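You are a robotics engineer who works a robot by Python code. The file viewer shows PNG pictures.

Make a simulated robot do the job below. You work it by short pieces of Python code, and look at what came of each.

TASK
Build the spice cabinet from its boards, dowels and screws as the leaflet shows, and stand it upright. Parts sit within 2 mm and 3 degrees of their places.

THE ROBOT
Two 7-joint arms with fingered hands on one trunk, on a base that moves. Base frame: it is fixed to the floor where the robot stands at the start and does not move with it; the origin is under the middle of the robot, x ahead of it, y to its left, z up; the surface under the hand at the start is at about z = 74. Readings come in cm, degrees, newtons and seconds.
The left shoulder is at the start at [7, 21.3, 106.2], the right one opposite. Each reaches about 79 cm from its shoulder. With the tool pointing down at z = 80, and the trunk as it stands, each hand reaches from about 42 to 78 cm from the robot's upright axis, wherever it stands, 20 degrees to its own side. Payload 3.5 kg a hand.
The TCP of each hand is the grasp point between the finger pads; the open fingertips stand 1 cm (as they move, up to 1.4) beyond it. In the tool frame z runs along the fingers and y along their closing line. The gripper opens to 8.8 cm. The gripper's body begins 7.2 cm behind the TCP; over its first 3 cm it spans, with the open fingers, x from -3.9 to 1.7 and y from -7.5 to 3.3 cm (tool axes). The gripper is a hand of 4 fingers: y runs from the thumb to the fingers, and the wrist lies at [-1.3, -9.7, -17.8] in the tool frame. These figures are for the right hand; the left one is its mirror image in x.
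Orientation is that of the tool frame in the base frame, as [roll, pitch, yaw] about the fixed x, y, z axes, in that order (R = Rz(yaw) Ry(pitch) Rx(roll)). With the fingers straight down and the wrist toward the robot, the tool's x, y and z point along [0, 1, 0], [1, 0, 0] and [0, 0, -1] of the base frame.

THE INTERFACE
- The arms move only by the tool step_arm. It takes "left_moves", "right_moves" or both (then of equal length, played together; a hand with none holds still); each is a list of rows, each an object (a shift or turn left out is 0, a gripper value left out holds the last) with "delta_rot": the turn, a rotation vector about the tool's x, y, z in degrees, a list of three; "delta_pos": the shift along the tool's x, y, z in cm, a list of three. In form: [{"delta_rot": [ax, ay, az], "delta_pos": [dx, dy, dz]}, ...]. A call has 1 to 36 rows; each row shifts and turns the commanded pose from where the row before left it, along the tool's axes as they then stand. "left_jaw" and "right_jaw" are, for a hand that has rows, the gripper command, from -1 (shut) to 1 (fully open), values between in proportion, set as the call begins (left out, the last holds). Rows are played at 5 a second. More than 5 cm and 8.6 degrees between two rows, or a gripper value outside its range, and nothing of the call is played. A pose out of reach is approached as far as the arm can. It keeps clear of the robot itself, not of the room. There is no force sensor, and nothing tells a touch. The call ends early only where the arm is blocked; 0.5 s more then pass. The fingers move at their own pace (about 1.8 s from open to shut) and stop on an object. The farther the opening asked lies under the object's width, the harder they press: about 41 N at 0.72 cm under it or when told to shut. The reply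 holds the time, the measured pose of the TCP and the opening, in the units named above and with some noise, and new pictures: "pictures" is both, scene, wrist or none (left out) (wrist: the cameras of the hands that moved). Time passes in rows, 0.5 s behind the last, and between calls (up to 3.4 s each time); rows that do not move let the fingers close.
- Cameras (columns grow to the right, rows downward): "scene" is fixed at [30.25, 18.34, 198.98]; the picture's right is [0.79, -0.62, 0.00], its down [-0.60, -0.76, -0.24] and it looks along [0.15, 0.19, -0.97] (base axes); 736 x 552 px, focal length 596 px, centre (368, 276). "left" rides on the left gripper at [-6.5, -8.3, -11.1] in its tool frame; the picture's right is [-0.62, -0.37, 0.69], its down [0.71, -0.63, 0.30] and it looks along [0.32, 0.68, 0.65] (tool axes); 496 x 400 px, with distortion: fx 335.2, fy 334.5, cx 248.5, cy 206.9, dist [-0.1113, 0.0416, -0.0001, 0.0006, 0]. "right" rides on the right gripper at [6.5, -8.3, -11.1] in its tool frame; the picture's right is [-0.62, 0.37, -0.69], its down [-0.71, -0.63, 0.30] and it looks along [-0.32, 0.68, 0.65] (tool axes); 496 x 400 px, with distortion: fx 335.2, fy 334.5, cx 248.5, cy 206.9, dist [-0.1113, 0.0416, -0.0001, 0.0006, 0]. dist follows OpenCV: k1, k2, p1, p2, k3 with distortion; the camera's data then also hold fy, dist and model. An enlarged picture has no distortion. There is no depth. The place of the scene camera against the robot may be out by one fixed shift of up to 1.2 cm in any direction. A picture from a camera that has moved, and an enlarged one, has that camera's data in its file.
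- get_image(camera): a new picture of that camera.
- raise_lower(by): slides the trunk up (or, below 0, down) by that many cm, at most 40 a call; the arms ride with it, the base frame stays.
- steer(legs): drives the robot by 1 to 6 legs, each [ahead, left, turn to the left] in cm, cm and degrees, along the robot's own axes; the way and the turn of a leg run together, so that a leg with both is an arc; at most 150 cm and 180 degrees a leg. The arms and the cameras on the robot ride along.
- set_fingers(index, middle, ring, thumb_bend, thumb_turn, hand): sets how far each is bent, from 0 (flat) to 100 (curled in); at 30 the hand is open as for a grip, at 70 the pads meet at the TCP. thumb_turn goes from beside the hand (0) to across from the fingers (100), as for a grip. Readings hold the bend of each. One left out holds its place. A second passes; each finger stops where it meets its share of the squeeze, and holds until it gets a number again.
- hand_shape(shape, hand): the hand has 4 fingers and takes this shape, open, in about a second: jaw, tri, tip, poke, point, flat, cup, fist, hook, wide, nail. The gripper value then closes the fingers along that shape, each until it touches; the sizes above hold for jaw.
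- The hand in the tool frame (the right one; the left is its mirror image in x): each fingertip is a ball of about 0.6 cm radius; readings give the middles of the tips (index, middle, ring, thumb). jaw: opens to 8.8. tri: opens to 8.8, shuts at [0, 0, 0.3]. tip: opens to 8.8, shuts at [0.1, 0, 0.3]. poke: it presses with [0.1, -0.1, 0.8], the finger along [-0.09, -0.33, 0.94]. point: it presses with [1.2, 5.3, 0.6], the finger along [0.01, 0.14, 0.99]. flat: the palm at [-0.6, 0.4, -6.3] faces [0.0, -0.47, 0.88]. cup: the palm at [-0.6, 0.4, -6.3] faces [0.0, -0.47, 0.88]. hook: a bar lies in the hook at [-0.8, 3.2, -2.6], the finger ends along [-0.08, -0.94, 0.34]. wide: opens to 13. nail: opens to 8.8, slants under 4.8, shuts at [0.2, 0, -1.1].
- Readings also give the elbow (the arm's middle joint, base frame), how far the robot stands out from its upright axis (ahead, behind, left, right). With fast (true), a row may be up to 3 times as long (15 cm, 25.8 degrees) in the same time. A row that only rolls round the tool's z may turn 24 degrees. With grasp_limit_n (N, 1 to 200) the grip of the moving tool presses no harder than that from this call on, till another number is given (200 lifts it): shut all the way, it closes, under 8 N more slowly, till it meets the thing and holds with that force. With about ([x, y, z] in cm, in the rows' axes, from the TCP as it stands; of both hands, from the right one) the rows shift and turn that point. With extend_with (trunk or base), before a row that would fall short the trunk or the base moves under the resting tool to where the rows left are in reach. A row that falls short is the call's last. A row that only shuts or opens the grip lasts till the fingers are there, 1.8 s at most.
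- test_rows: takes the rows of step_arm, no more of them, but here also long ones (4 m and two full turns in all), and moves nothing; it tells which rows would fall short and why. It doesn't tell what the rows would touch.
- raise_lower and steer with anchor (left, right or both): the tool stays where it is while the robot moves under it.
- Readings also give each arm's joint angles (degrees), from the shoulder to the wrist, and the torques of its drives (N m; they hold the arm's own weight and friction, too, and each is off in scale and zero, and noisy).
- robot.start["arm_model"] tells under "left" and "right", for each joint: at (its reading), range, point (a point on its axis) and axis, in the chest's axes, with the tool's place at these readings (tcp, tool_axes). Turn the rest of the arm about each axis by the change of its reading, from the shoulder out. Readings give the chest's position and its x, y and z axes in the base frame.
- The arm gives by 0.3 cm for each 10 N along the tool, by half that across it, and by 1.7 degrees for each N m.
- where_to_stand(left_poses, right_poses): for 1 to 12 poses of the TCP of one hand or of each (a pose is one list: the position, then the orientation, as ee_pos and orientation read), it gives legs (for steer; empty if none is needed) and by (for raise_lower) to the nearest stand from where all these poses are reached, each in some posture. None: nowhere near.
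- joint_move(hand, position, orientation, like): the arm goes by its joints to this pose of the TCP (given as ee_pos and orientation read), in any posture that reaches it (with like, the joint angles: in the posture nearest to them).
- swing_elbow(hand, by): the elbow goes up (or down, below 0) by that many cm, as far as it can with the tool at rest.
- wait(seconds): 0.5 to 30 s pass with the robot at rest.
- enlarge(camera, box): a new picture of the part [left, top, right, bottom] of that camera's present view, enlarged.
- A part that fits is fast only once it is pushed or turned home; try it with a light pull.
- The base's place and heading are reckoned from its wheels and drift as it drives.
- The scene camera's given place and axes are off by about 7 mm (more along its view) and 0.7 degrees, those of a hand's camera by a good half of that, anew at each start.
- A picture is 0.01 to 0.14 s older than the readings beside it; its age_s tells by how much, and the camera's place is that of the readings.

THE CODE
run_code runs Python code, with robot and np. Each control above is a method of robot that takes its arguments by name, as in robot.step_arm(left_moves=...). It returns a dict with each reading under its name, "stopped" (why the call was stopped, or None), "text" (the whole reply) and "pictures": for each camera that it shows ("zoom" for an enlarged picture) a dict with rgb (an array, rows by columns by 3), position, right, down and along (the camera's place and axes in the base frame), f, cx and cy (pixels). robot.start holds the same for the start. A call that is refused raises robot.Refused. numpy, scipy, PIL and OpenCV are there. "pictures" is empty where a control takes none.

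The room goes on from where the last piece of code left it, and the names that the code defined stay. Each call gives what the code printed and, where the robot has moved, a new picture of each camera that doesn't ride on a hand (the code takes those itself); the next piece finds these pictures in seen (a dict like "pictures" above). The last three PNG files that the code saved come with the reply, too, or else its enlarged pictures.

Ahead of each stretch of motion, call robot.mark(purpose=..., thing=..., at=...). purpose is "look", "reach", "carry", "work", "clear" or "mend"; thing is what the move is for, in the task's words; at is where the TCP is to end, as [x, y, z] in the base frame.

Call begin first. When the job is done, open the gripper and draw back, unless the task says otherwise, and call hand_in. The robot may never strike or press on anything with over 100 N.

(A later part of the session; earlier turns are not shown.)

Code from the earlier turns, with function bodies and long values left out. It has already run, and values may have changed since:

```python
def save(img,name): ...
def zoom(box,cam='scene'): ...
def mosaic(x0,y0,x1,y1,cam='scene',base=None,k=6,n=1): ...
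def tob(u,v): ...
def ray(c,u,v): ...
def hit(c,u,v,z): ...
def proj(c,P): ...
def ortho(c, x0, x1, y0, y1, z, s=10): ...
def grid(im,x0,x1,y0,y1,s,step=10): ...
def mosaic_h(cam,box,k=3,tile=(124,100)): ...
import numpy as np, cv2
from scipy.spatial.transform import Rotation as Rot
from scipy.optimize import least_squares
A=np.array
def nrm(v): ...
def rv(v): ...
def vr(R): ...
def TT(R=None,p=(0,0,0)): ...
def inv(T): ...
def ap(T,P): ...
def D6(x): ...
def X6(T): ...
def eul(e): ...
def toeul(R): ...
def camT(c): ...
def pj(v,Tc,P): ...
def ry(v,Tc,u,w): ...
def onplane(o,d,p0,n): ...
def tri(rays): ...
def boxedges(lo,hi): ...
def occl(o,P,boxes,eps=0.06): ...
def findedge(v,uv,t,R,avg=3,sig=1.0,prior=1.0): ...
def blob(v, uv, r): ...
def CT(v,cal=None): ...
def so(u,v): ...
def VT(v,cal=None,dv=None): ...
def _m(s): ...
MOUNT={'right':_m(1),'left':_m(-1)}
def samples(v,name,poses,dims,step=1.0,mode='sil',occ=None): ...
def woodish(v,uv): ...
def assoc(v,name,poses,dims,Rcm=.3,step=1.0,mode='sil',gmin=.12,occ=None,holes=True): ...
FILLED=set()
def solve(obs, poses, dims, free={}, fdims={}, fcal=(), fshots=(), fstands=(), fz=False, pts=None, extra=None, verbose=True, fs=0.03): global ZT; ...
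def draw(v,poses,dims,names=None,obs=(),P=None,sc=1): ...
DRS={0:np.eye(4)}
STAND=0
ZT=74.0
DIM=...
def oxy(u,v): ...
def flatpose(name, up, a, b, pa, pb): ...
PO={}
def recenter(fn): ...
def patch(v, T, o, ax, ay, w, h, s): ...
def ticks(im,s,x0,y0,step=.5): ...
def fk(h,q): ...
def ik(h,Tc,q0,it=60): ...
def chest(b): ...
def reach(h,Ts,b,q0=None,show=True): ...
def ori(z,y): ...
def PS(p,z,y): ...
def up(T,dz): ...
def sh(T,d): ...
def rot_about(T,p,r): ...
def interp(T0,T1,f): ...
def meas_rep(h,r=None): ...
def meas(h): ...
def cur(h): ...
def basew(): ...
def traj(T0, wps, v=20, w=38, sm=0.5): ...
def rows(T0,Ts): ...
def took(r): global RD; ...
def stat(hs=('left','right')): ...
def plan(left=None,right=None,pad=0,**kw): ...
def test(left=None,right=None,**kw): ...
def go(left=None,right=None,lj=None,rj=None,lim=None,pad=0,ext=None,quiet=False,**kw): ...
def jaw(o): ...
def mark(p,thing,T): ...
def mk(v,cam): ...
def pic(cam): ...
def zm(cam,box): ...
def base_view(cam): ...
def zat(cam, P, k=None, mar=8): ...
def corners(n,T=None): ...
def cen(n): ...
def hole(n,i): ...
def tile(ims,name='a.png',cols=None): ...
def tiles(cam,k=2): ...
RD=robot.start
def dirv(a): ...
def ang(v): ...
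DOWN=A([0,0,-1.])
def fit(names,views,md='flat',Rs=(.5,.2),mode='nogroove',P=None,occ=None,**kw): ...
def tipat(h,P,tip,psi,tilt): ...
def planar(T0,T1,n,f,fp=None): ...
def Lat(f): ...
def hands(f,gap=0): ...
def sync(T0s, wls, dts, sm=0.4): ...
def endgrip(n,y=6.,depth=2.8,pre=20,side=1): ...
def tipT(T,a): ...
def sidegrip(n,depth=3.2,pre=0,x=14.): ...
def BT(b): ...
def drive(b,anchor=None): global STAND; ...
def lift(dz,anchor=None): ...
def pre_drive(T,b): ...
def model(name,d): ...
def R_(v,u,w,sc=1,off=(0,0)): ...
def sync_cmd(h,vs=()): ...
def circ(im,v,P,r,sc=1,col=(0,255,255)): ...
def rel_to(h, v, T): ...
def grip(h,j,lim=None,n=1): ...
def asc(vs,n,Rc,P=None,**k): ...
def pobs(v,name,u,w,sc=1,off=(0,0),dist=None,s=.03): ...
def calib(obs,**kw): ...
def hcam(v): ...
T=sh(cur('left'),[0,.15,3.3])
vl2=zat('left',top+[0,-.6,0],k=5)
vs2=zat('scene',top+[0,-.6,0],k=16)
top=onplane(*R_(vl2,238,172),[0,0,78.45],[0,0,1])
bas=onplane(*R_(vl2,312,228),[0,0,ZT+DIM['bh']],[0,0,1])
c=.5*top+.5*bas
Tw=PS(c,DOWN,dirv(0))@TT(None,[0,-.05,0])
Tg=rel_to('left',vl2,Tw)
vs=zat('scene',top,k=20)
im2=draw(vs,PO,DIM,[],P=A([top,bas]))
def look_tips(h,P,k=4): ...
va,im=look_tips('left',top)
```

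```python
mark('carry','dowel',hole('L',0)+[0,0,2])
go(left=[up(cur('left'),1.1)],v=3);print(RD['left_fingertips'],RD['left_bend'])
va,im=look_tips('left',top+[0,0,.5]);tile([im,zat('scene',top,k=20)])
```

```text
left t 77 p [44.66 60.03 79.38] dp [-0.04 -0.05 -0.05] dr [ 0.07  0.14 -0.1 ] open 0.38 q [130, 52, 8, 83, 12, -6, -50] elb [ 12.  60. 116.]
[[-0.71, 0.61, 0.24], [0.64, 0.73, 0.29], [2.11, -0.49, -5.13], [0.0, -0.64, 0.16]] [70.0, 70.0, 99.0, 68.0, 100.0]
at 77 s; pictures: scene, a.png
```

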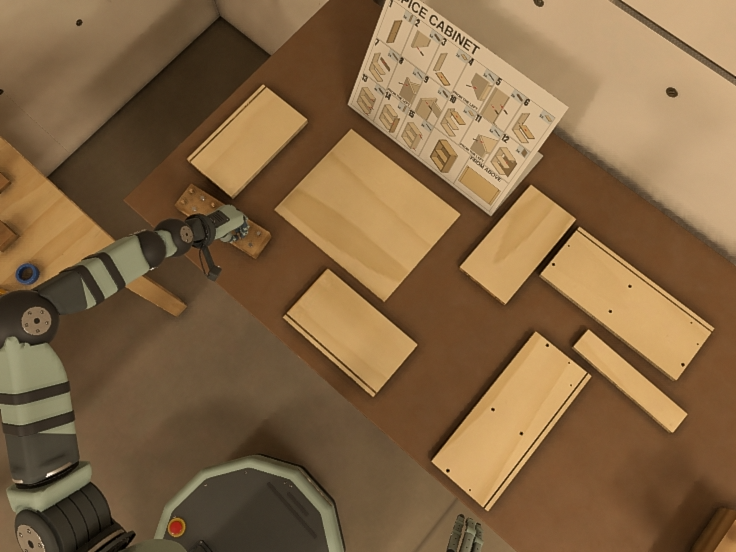

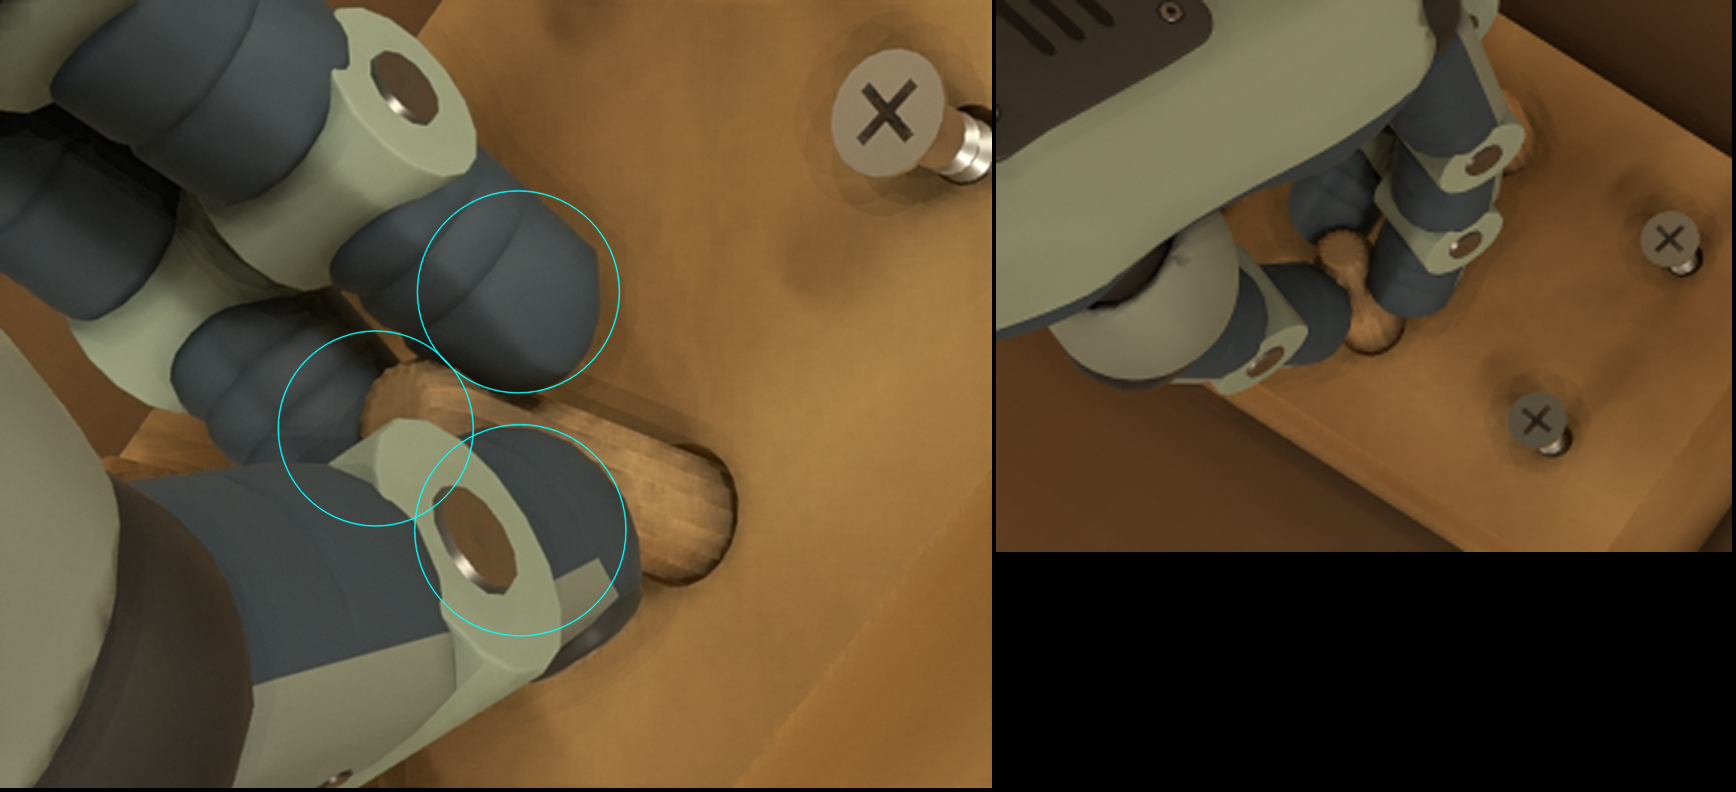

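```python
def spheres(h,T):
    s=1 if h=='right' else -1
    pts=A([[s*-1.3,-9.7,-17.8,5.5],[s*6.5,-8.3,-11.6,2.8],[s*-1,-2.5,-9.5,3.6],[s*-1.2,-6,-13,4.2],[s*-1,1.5,-6,2.8],[s*-.9,4.8,-1.2,2.2],[0,-4.8,-.8,1.5],[0,-3.5,-5,2.2]])
    return ap(T,pts[:,:3]),pts[:,3]
def boxdist(P,T,lo,hi):
    q=ap(inv(T),P);return np.linalg.norm(np.maximum(np.maximum(lo-q,q-hi),0),axis=1)
OBST=[(np.eye(4),A([34.4,-75,60]),A([111,88,74.1])),(np.eye(4),A([40,-62,74]),A([70,-47,100]))]
def clear(h,T,P=None,other=None,skip=()):
    P=P or PO;c,r=spheres(h,T);d=[(boxdist(c,*o)-r).min() for o in OBST]
    for n in P:
        if n in skip or '@' in n: continue
        m=model(n,DIM);d.append((boxdist(c,P[n],m['lo'],m['hi'])-r).min())
    if other is not None:
        c2,r2=spheres('left' if h=='right' else 'right',other);d.append((np.linalg.norm(c[:,None]-c2[None],axis=2)-r[:,None]-r2[None]).min()-2)
    return min(d)
def observer(h,tg,campos,other=None,P=None,n=4000,b=None,tol=4,minc=2.5,top=12,skip=()):
    rng=np.random.default_rng(0);s=1 if h=='right' else -1;c=[];tg=np.atleast_2d(tg);R0=cur(h)[:3,:3]
    for R in Rot.random(n*6,random_state=0).as_matrix():
        if R[2,2]>.35: continue
        cp=A(campos,float)+rng.normal(size=3)*tol*.4;T=TT(R,cp-R@MOUNT[h][:3,3]);q=ap(inv(T@MOUNT[h]),tg)
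        if (q[:,2]<3).any(): continue
        x,y=s*q[:,0]/q[:,2],q[:,1]/q[:,2]
        if not(((x>-.66)&(y>-.52)&(((x<-.1)&(y<.3))|((y<-.24)&(x<.6)))).all()): continue
        if clear(h,T,P,other,skip)<minc: continue
        c.append((np.linalg.norm(vr(R0.T@R))+3*np.linalg.norm(cp-campos),T))
    c.sort(key=lambda a:a[0]);b=basew() if b is None else b
    sc=[(min(reach(h,[T],b,RD[h+'_joint angles'],show=False),25)-.15*a,T) for a,T in c[:top*3]]
    if not sc: print('no observer');return None
    a,T=max(sc,key=lambda a:a[0]);print('observer',len(c),round(a),T[:3,3].round(1),'z',T[:3,2].round(2),'y',T[:3,1].round(2),'cam',ap(T,MOUNT[h][:3,3]).round(1));return T
h0=hole('L',0)
TI=PS(h0+[0,0,2.8+1.3],DOWN,dirv(-35))
TO=observer('right',[h0,h0+[0,0,3]],h0+[-12,-16,9],other=TI)
test(left=[up(cur('left'),5),up(TI,4),TI],right=[TO])
```

```text
observer 48 19 [ 33.4 -17.6  77.1] z [ 0.25  0.5  -0.83] y [0.88 0.24 0.41] cam [ 20.7 -19.8  85.3]
21 rows: every row is in reach
left fingertips at the last pose, as now bent (base frame): [[37.3, 2.7, 79.3], [38.0, 4.0, 79.3], [37.5, 5.7, 84.7], [36.5, 3.9, 79.4]]
right fingertips at the last pose, as now bent (base frame): [[39.8, -8.5, 79.2], [40.6, -9.5, 78.6], [41.4, -10.7, 78.3], [31.9, -12.8, 75.0]]
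at 77 s; pictures: scene
```

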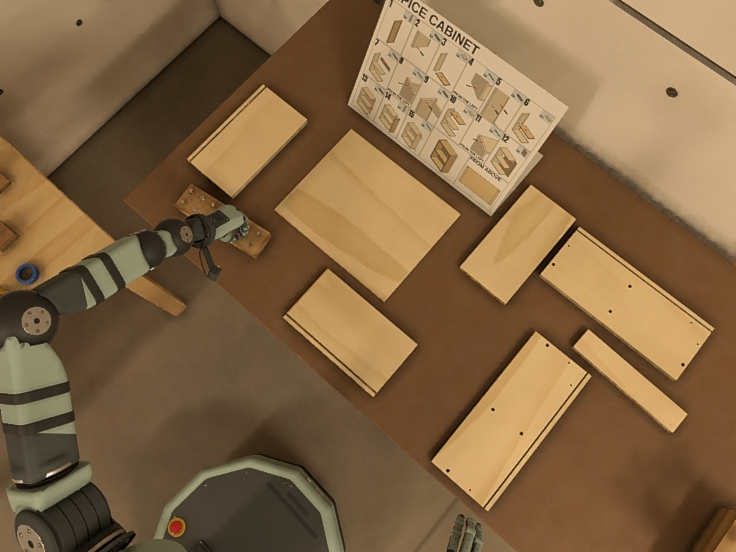

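```python
TO=observer('right',[h0,h0+[0,0,3]],h0+[-4,-25,12],other=TI)
r=test(left=[up(cur('left'),5),up(TI,4),TI],right=[TO])
if 'every row' in r['text']:
    mark('carry','dowel',TI)
    go(left=[(up(cur('left'),2),4),(up(cur('left'),6),12),up(TI,5),(TI,8)],right=[TO],pad=2)
    print(RD['left_fingertips'],RD['left_bend'])
    va=zat('left',h0+[0,0,1.7],k=3.5);vb=zat('right',h0+[0,0,2],k=5);vs=zat('scene',h0,k=12)
    tile([draw(va,PO,DIM,['L'],sc=2),draw(vb,PO,DIM,['L'],sc=2)])
```

```text
observer 231 16 [ 42.4 -19.2  81.4] z [ 0.15  0.39 -0.91] y [0.34 0.84 0.42] cam [ 31.9 -28.1  87.9]
21 rows: every row is in reach
left fingertips at the last pose, as now bent (base frame): [[37.3, 2.7, 79.3], [38.0, 4.0, 79.3], [37.5, 5.7, 84.7], [36.5, 3.9, 79.4]]
right fingertips at the last pose, as now bent (base frame): [[45.5, -6.1, 83.3], [46.9, -6.4, 83.2], [48.3, -6.8, 83.5], [44.3, -15.2, 79.2]]
left t 83 p [37.14 -3.45 79.64] dp [-0.07  0.02 -0.05] dr [-0.03 -0.22  0.28] open 0.38 q [110, -18, 52, 71, 37, 3, -23] elb [ 19.  24. 114.]
right t 83 p [ 42.39 -19.18  81.24] dp [-0.04 -0.   -0.11] dr [0.05 0.07 0.1 ] open 8.76 q [87, 46, 54, 41, -18, -72, -91] elb [ 11. -26. 103.]
[[-0.71, 0.61, 0.24], [0.72, 0.62, 0.33], [2.11, -0.38, -5.18], [0.08, -0.72, 0.2]] [70.0, 70.0, 100.0, 68.0, 100.0]
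at 83 s; pictures: scene, a.png
```

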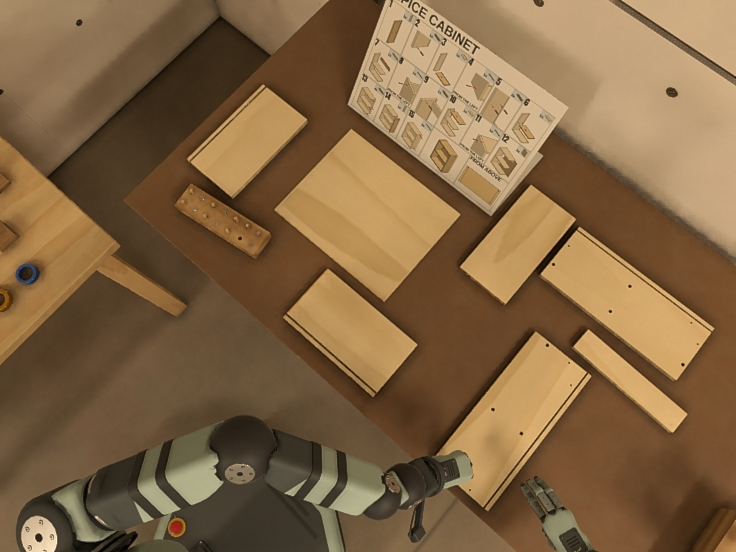

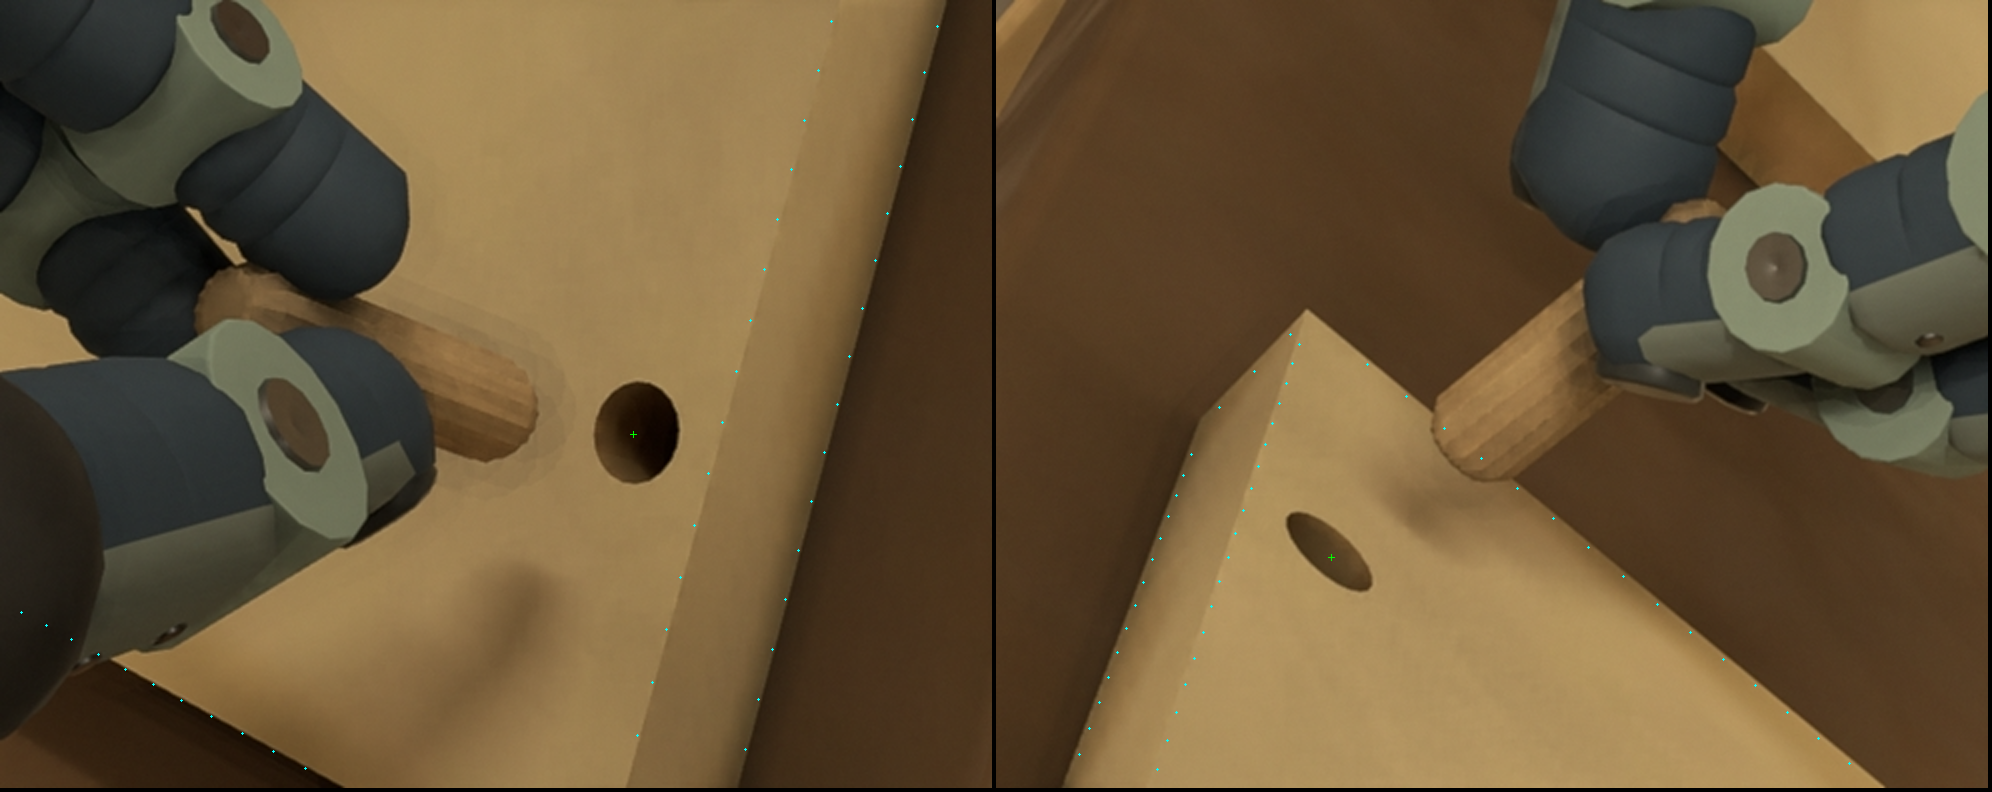

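```python
def cylfit(sil,rim,P0,d0,r=.4,top=None,sr=.02):
    # sil: rays tangent to the side; rim: rays through the full-radius rim near the far end. returns rim centre, direction
    d0=nrm(d0);e1=nrm(np.cross(d0,[.3,.5,.81] if abs(d0[2])<.7 else [1,0,0]));e2=np.cross(d0,e1)
    def un(x): return P0+x[:3],nrm(d0+x[3]*e1+x[4]*e2),r+x[5]
    def f(x):
        P,d,rr=un(x);o=[abs(np.dot(a-P,nrm(np.cross(b,d))))-rr for a,b in sil]
        o+=[np.linalg.norm(onplane(a,b,P,d)-P)-rr for a,b in rim]
        if top is not None: o+=list(np.cross(top[0]-P,d)*.02/top[1])
        return np.r_[A(o)/.02,x[5]/sr,x[:3]/3,x[3:5]/.3]
    s=least_squares(f,np.zeros(6));P,d,rr=un(s.x);print('res',(s.fun[:len(sil)+len(rim)]*.02).round(3),'r %.3f'%rr);return P,d
def reshot(names,views,Rs=(.2,.1),P=None,md=None,mode='nogroove'):
    P=PO if P is None else P;ns=[names] if isinstance(names,str) else list(names)
    for Rc in Rs:
        ob=sum([assoc(v,n,P,DIM,Rc,mode=mode,step=.4) for n in ns for v in views],[])
        solve(ob,P,DIM,{tuple(ns):md} if md else {},fshots=list({v['shot'] for v in views if v['shot']}),fs=.03,verbose=Rc==Rs[-1])
    return ob
o=reshot('L',[va,vb,zat('scene',corners('L'))],md='flat');h0=hole('L',0);print(h0,[(a['v']['cam'],a['i'],e.round(3)) for a,e in zip(o,solve.r) if a['k']=='h' and a['i']==0])
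def RS(v,pts,sc=2,off=(0,0)): return [R_(v,*p,sc,off) for p in pts]
Pd,dd=cylfit(RS(va,[(390,302),(505,355),(440,446),(475,459)])+RS(vb,[(1582,281),(1445,400),(1620,393),(1515,477)],2,(996,0)),RS(va,[(538,412)])+RS(vb,[(1450,465)],2,(996,0)),h0+[0,0,1.5],DOWN)
Hh=hcam(va);print(Pd-h0,dd,'in hand',ap(inv(Hh),Pd).round(2),(Hh[:3,:3].T@dd).round(3))
o_,d_=R_(va,228,305,2);print('top',ap(inv(Hh),tri([(o_,d_),(Pd,dd)])[0]).round(2))
```

```text
edges 275 med 0.018 p90 0.040 | pts 8 med 0.005 max 0.012
[37.20543677 -3.46792696 75.59316618] [('left', 0, array([-0.006,  0.004])), ('right', 0, array([ 0.003, -0.007]))]
res [ 0.     0.014  0.013 -0.     0.001 -0.005 -0.    -0.022 -0.021  0.009] r 0.388
[0.22485562 0.13710735 1.42808472] [-0.03616664  0.10198223 -0.99412856] in hand [0.2  0.03 2.6 ] [ 0.063 -0.091  0.994]
top [ 0.05  0.28 -0.32]
at 83 s; pictures: 286_zoom.png
```

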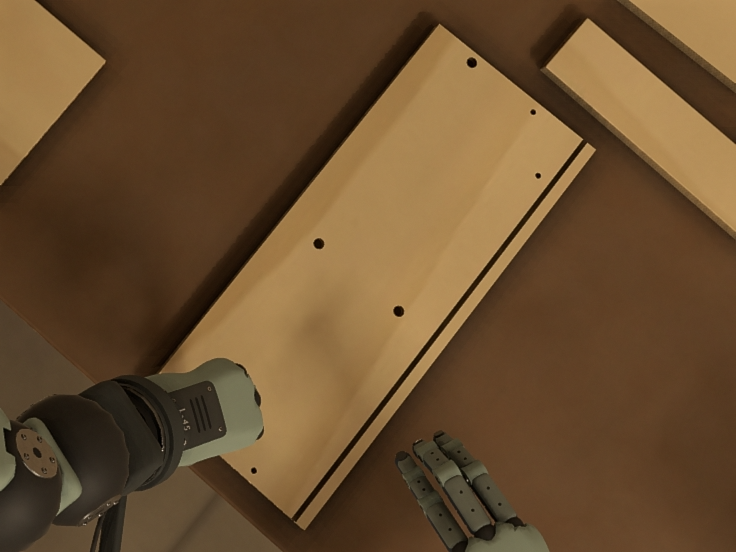

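```python
def alignM(P,d,Pt,dt):
    d,dt=nrm(d),nrm(dt);c=np.cross(d,dt);s=np.linalg.norm(c)
    R=rv(c/max(s,1e-9)*np.degrees(np.arctan2(s,d@dt)));return TT(R,A(Pt)-R@A(P))
M=alignM(Pd,dd,h0+[0,0,.45],DOWN)
go(left=[(M@cur('left'),3)],pad=1)
va=zat('left',h0+[0,0,1],k=4);vb=zat('right',h0+[0,0,1.3],k=6)
o=reshot('L',[va,vb])
def drawcyl(im,v,P,d,r=.4,L=2.8,sc=2,col=(0,255,255)):
    Tc=VT(v);n=nrm(np.cross(d,P-Tc[:3,3]));e2=np.cross(d,n)
    pts=[P+s*r*n-t*d for s in(-1,1) for t in np.arange(0,L,.2)]+[P+r*(np.cos(a)*n+np.sin(a)*e2) for a in np.arange(0,6.28,.3)]
    for q in pj(v,Tc,A(pts)): cv2.circle(im,tuple(((q+.5)*sc-.5).round().astype(int)),1,col,-1)
    return im
tile([drawcyl(draw(v,PO,DIM,['L'],sc=2),v,h0+[0,0,.45],DOWN) for v in(va,vb)])
```

```text
left t 85 p [37.04 -3.29 78.58] dp [ 0.15  0.05 -0.13] dr [0.32 0.1  0.22] open 0.39 q [108, -14, 52, 78, 31, 12, -22] elb [ 20.  27. 113.]
edges 43 med 0.002 p90 0.010 | pts 0 med 0.000 max 0.000
at 85 s; pictures: scene, a.png
```

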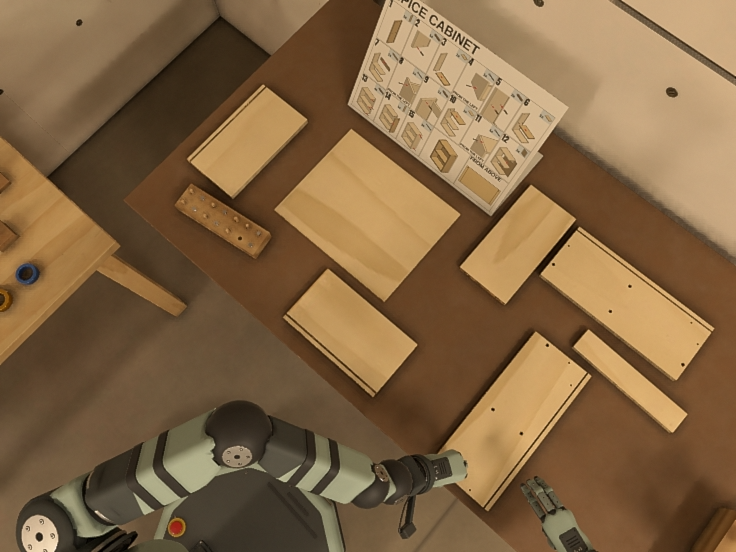

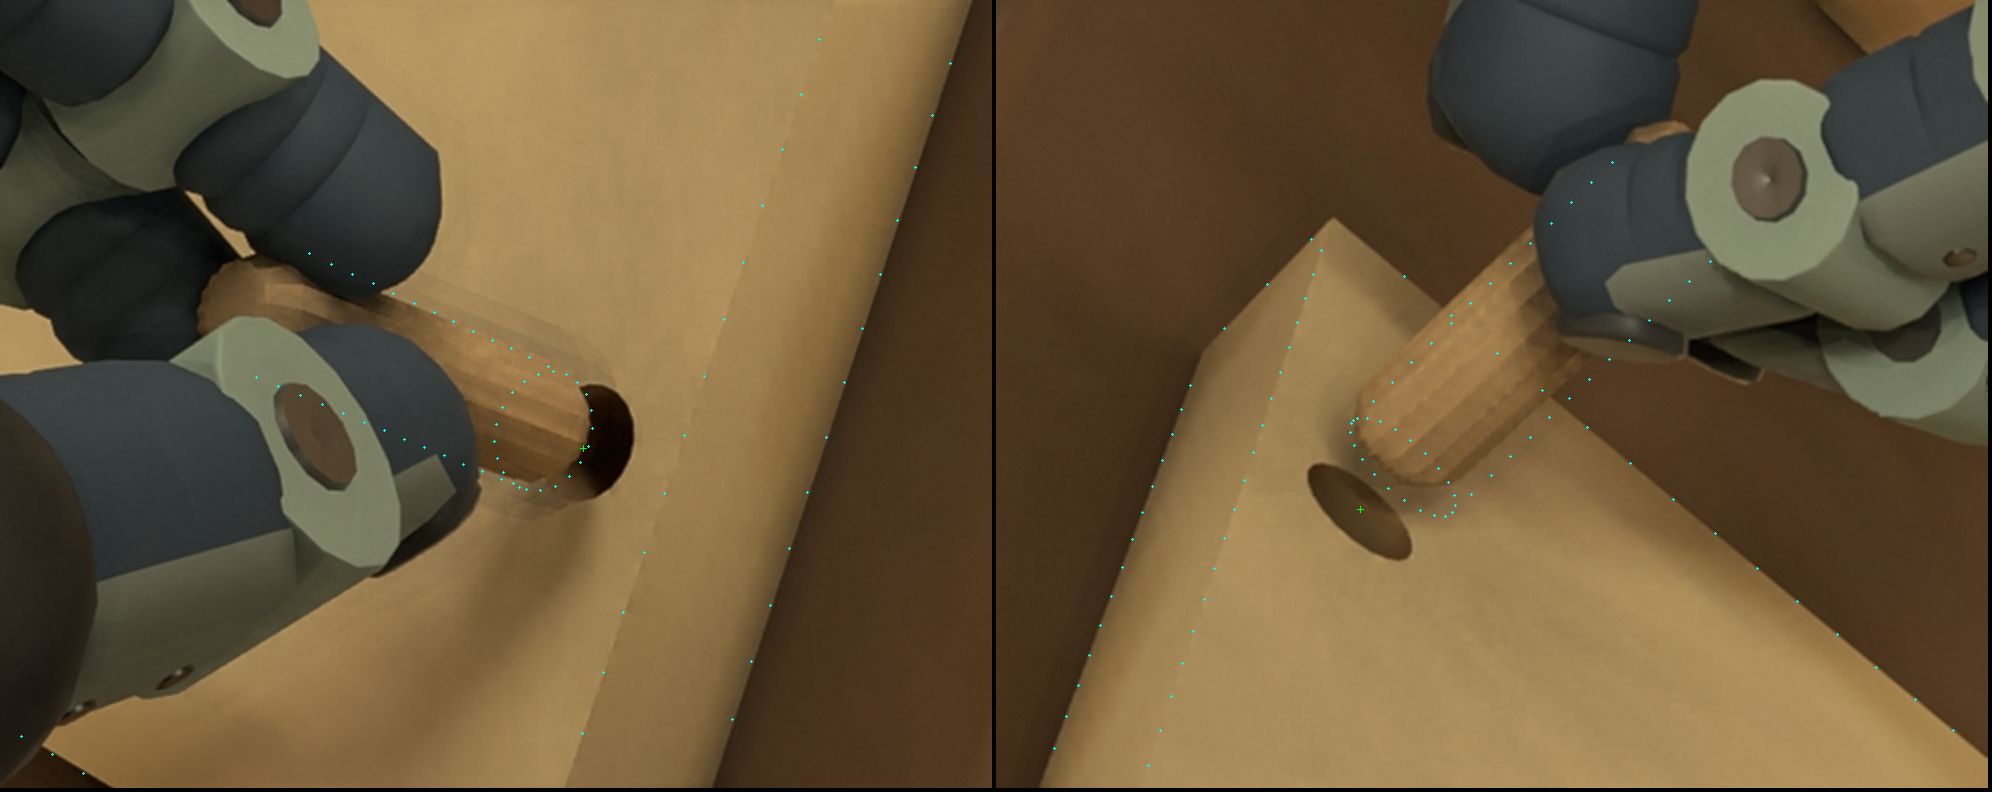

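```python
T=sh(cur('left'),[.11,0,-.15])
mark('work','dowel',up(T,-1.3))
go(left=[(T,1.5),(up(T,-1.3),1.5)],pad=1,sm=.2)
print(RD['left_fingertips'])
va=zat('left',h0+[0,0,1],k=4);vb=zat('right',h0+[0,0,1.3],k=6)
tile([draw(va,PO,DIM,['L']),draw(vb,PO,DIM,['L'],P=A([h0+[0,0,z] for z in(0,1,2,3)]))])
```

```text
left t 86 p [37.12 -3.26 77.31] dp [0.12 0.07 0.05] dr [-0.02 -0.03  0.14] open 0.39 q [105, -14, 52, 77, 30, 14, -24] elb [ 21.  27. 112.]
[[-0.71, 0.61, 0.24], [0.73, 0.6, 0.19], [2.11, -0.38, -5.18], [0.0, -0.66, 0.21]]
at 86 s; pictures: scene, a.png
```

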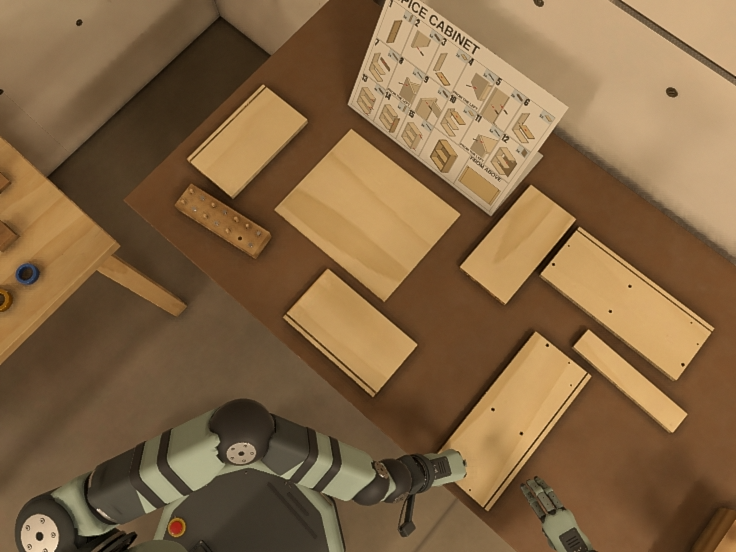

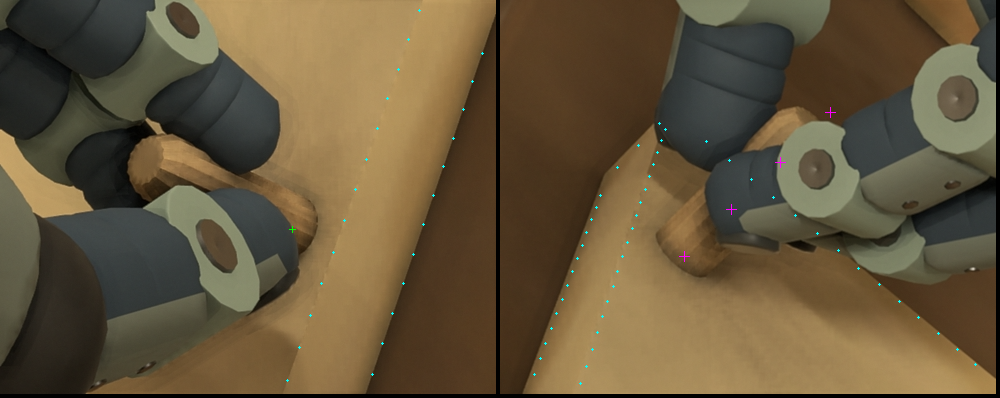

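```python
grip('left',jaw(1.6),n=1)
def pokepose(h,P,psi,d=DOWN,tip=None):
    s=1 if h=='right' else -1;tip=A([s*.1,-.1,.8]) if tip is None else A(tip);fd=nrm([-.09*s,-.33,.94])
    R=ori(d,dirv(psi))@ori(fd,[0,1,0]).T;return TT(R,A(P)-R@tip)
Tp=pokepose('left',h0+[0,0,3.8],-35)
mark('work','dowel',up(Tp,-1.8))
go(left=[(up(cur('left'),2.6),6),Tp],v=10)
took(robot.hand_shape(shape='poke',hand='left'));print(RD['left_fingertips'],RD['left_bend'])
va=zat('left',h0+[0,0,2],k=3);vb=zat('right',h0+[0,0,2],k=5)
o=reshot('L',[va,vb])
ims=[draw(v,PO,DIM,['L'],P=A([h0+[0,0,z] for z in(0,1,2,3,4)]),sc=1.5) for v in(va,vb)]
for im,v in zip(ims,(va,vb)): circ(im,v,ap(hcam(va),va['tips'][:1]),.6,1.5)
tile(ims)
```

```text
left open 1.63 [[-0.62, 1.42, 0.32], [0.66, 1.32, 0.38], [2.12, -0.62, -4.69], [0.0, -1.36, 0.23]] [63.0, 63.0, 96.0, 62.0, 100.0]
left t 90 p [37.25 -3.11 80.15] dp [ 0.08  0.12 -0.02] dr [ 0.44 -0.02  0.37] open 1.71 q [108, -8, 50, 89, 21, 32, -24] elb [ 21.  29. 113.]
[[-0.19, 0.5, 0.45], [0.7, -0.28, -3.52], [2.16, -0.63, -4.37], [-0.94, 0.09, -3.2]] [67.0, 90.0, 93.0, 100.0, 93.0]
edges 66 med 0.002 p90 0.004 | pts 0 med 0.000 max 0.000
at 91 s; pictures: scene, a.png
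```

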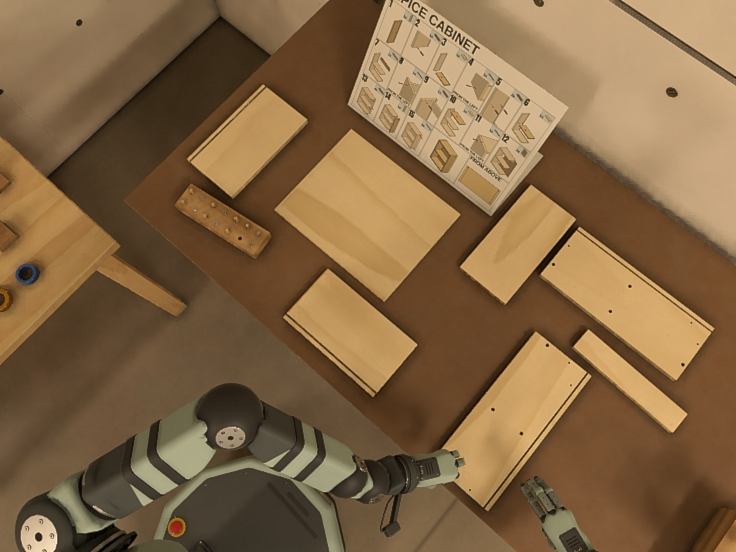

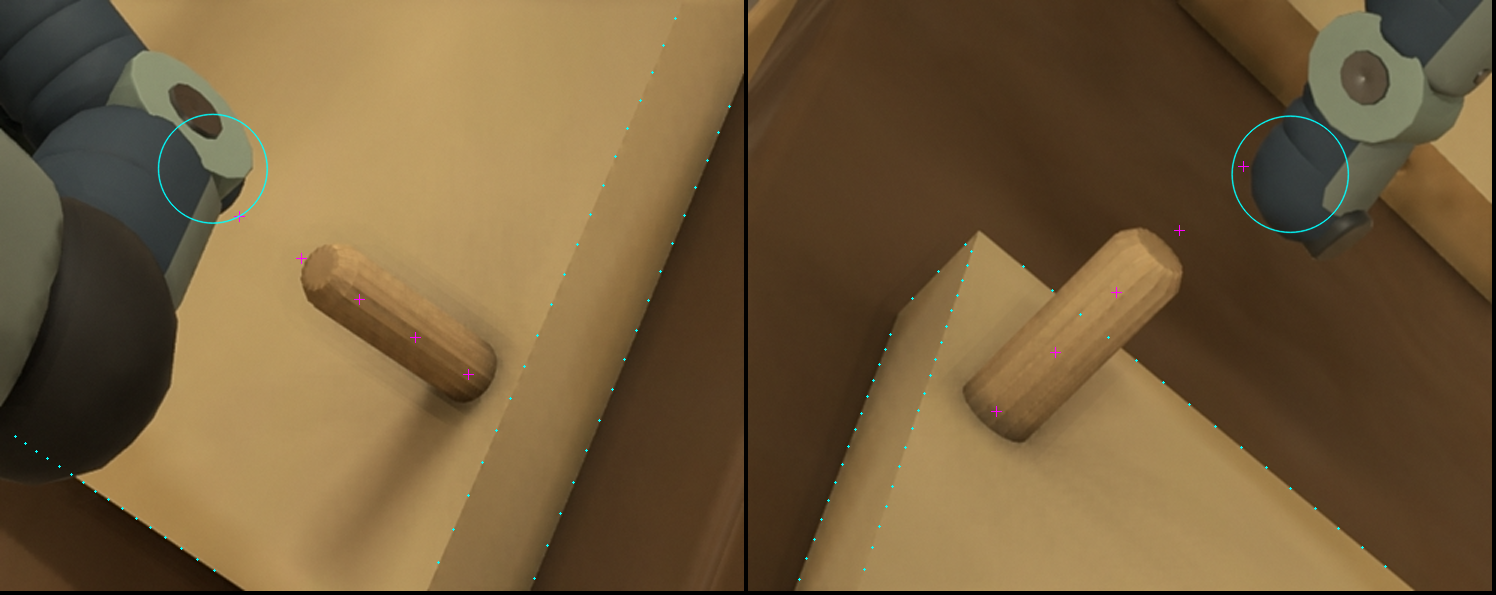

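```python
took(robot.wait(seconds=.5));print(RD['left_fingertips'],RD['left_bend'])
vb=zat('right',h0+[0,0,2],k=5);va=zat('left',h0+[0,0,2],k=3);o=reshot('L',[va,vb])
tipw=ap(hcam(va),va['tips'][0]);print(tipw-h0)
im=draw(vb,PO,DIM,['L'],P=A([h0+[0,0,z] for z in(0,1,2,3,4)]),sc=1.5);circ(im,vb,tipw,.6,1.5)
im2=draw(va,PO,DIM,['L'],sc=1.5);circ(im2,va,tipw,.6,1.5);tile([im2,im])
```

```text
[[-0.13, 0.18, 0.35], [0.77, -0.38, -3.97], [2.08, -0.62, -4.58], [-0.58, -0.11, -3.37]] [70.0, 93.0, 95.0, 100.0, 100.0]
edges 63 med 0.002 p90 0.004 | pts 0 med 0.000 max 0.000
[ 0.06444791 -0.07186085  4.38252903]
at 92 s; pictures: scene, a.png
```

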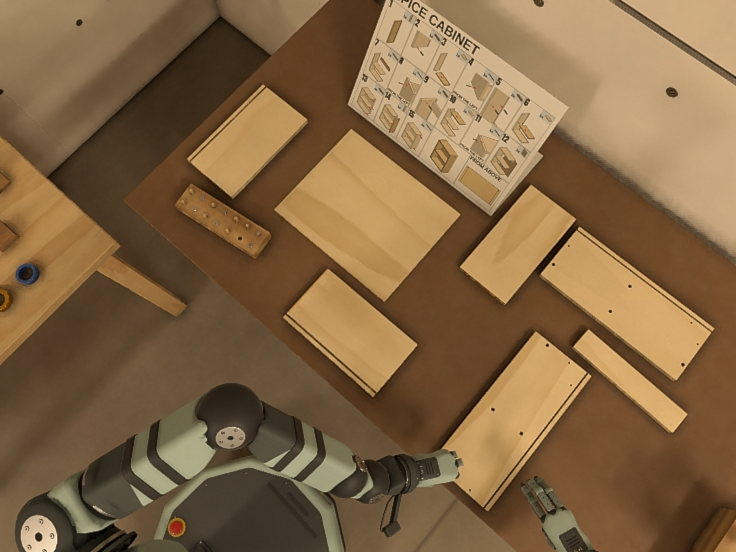

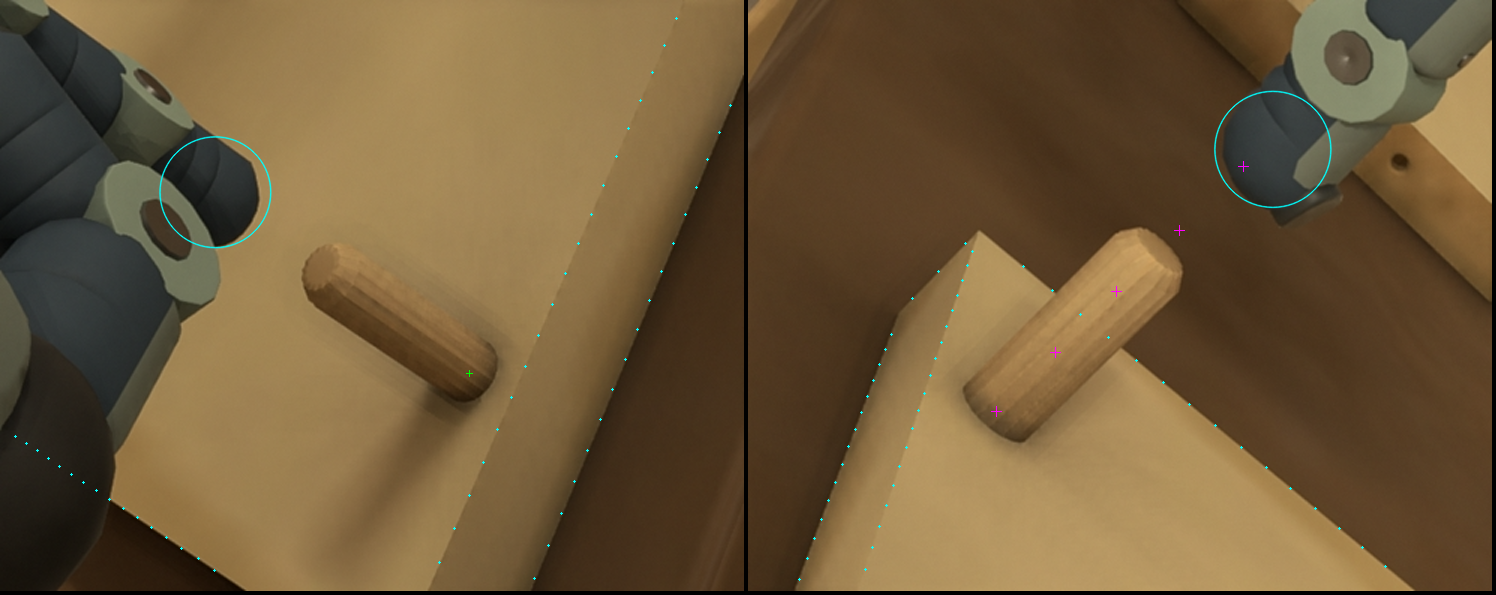

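```python
def force(h,r0,tip=(0,0,0),r=None):
    r=r or RD;T,P,X=fk(h,r[h+'_joint angles']);p=ap(T,tip);J=np.radians(1)*0+np.cross(X,(p-P)/100)
    dt=A(r[h+'_joint torques'])-A(r0[h+'_joint torques']);w=1/A([1.,1.,.6,.6,.2,.2,.15])
    F=np.linalg.lstsq(J*w[:,None],dt*w,rcond=None)[0];C=(DRS[STAND][:3,:3]@A(r['chest axes']).T);return (C@F).round(1)
r0=RD
T=sh(cur('left'),[-.06,.06,0])
go(left=[(up(T,-.9),4),(up(T,-2.3),1.5)],pad=1,sm=.2);print(RD['left_fingertips'][0],force('left',r0))
vb=zat('right',h0+[0,0,2],k=5);va=zat('left',h0+[0,0,2],k=3)
tile([draw(v,PO,DIM,['L'],P=A([h0+[0,0,z] for z in(0,1,2,3)]),sc=1.2) for v in(va,vb)])
```

```text
left t 94 p [37.11 -3.24 78.4 ] dp [-0.01 -0.07  0.53] dr [-0.16 -0.32  0.42] open 0.0 q [106, -9, 48, 88, 18, 34, -26] elb [ 22.  29. 112.]
[-0.13, 0.18, 0.35] [-1.1  1.9 -9.4]
at 94 s; pictures: scene, a.png
```

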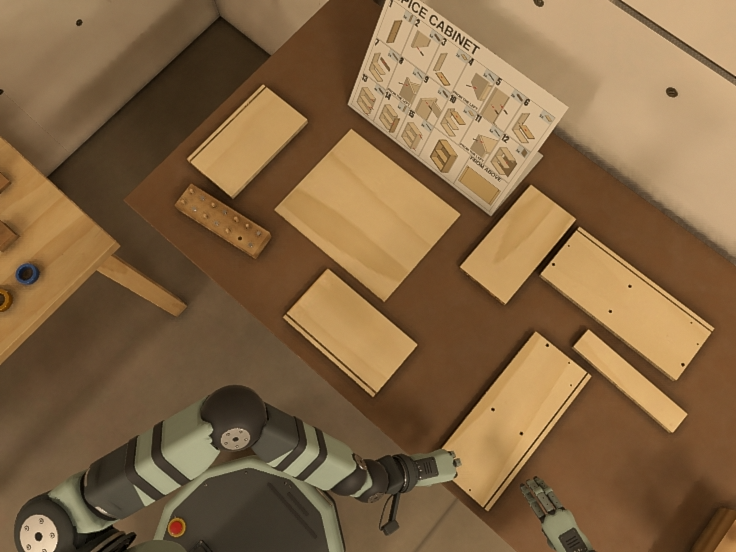

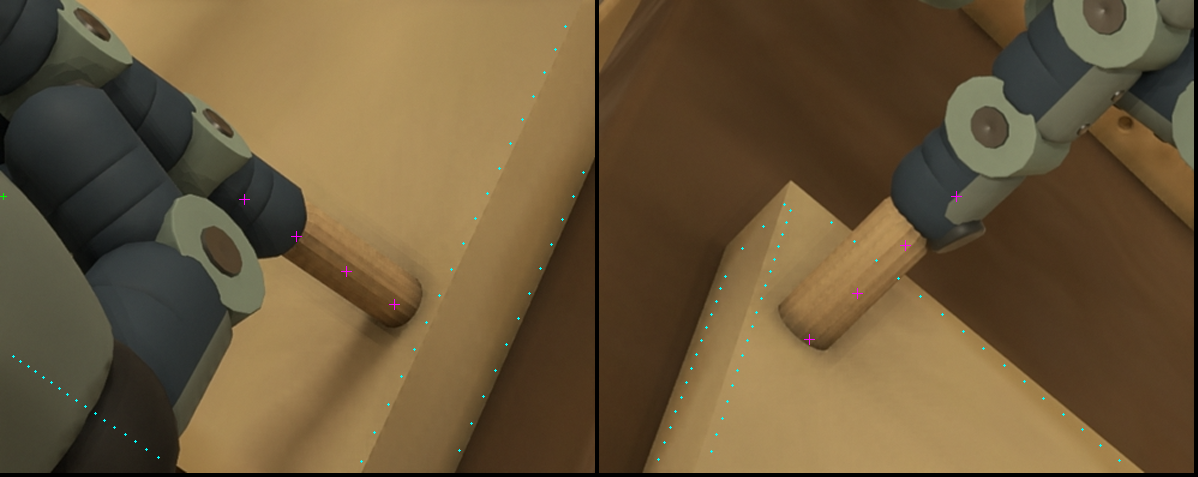

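```python
go(left=[(up(cur('left'),-.8),1.5)],pad=1,sm=.2);print(RD['left_fingertips'][0],force('left',r0))
vb=zat('right',h0+[0,0,2],k=5)
tile([draw(vb,PO,DIM,['L'],P=A([h0+[0,0,z] for z in(0,1,2,3)]),sc=1.2)])
```

```text
left t 95 p [37.35 -3.28 78.  ] dp [ 0.24 -0.11  0.93] dr [-0.56 -0.52  0.06] open 0.0 q [105, -10, 47, 87, 16, 34, -26] elb [ 22.  28. 112.]
[-0.19, 0.01, 0.19] [ -1.4   0.7 -17.4]
at 95 s; pictures: scene, a.png
```

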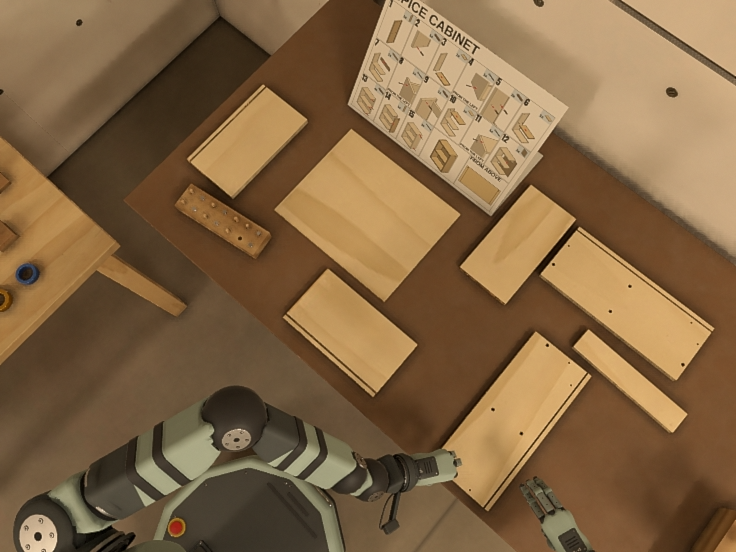

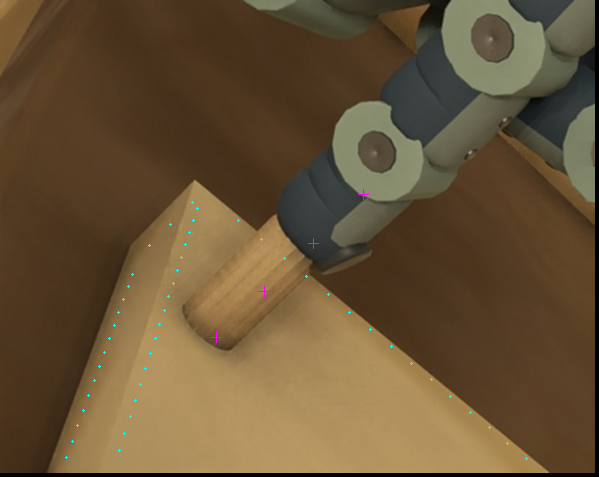

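```python
go(left=[(sh(cur('left'),[-.1,.05,-.5]),1.5)],pad=1,sm=.2);print(RD['left_fingertips'][0],force('left',r0))
vb2=zat('right',h0+[0,0,2],k=5)
tile([draw(v,PO,DIM,['L'],P=A([h0+[0,0,z] for z in(0,1,2,3)]),sc=1.2) for v in(vb,vb2)])
```

```text
left t 96 p [37.3  -3.32 77.85] dp [ 0.29 -0.2   1.28] dr [-0.92 -0.5   0.38] open 0.0 q [105, -10, 46, 87, 16, 34, -26] elb [ 22.  29. 111.]
[-0.19, 0.01, 0.19] [ -0.3  -1.  -23.9]
at 96 s; pictures: scene, a.png
```

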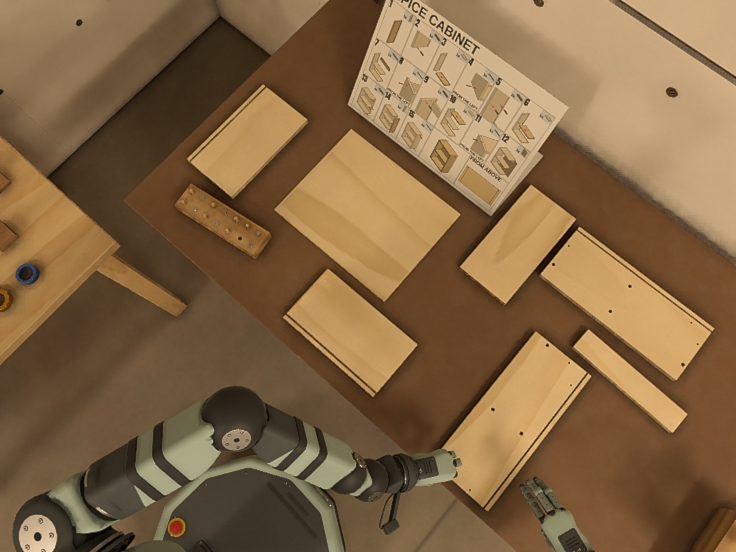

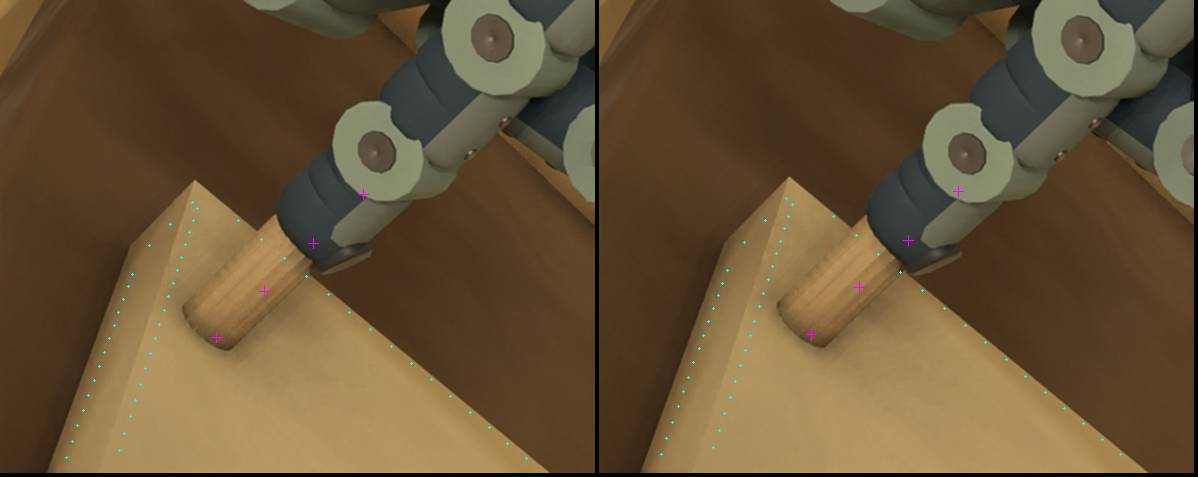

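```python
mark('clear','dowel',up(cur('left'),5))
go(left=[(up(cur('left'),5),8)],quiet=True)
vb=zat('right',h0+[0,0,2],k=6);va=zat('left',h0+[0,0,1],k=5);reshot('L',[va,vb])
ims=[draw(v,PO,DIM,['L'],P=A([h0+[0,0,z] for z in(0,1,1.5,2)]),sc=1.2) for v in(va,vb)]
FILLED.add(('L',0))
vh=zat('scene',hole('L',2),k=24)
tile(ims+[draw(vh,PO,DIM,['L'],P=A([hole('L',2)-[0,0,z] for z in(0,1.1)]))])
took(robot.hand_shape(shape='jaw',hand='left'));sync_cmd('left',[va])
cB=cen('B');ub=corners('B')[:,0].max()
Hk=tipat('left',[ub+1.0,cB[1],ZT+.98],[.9,5,.35],0,15);Hk2=sh(Hk,[-(ub-14-28.9)-.4,0,0])
gB=sidegrip('B',depth=3.6,pre=22);B1=sh(PO['B'],[-(ub-14-28.9),0,0]);Tp=B1@gB
Tpre=Tp@TT(None,[0,0,-8])
test(left=[up(Hk,6),Hk,Hk2,sh(Hk2,[1,1,6])])
test(right=[sh(cur('right'),[-8,-2,7]),sh(Tpre,[-3,-18,5]),Tpre,Tp])
```

```text
edges 44 med 0.002 p90 0.006 | pts 0 med 0.000 max 0.000
17 rows: every row is in reach
left fingertips at the last pose, as now bent (base frame): [[38.3, 36.7, 81.1], [38.0, 38.1, 80.9], [37.6, 39.4, 81.2], [28.9, 35.5, 83.6]]
23 rows: right hand would fall short: row 21, 22, 23 (row 21: the arm would meet the robot's body; short by 3.2 cm and 0.0 degrees; the last pose is in reach with the trunk moved by -10.0 cm; with extend_with the robot looks for a place from which the rows are in reach)
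right fingertips at the last pose, as now bent (base frame): [[26.3, 35.6, 79.9], [27.1, 34.4, 79.9], [27.6, 33.1, 79.9], [26.5, 35.1, 69.9]]
at 98 s; pictures: scene, a.png
```

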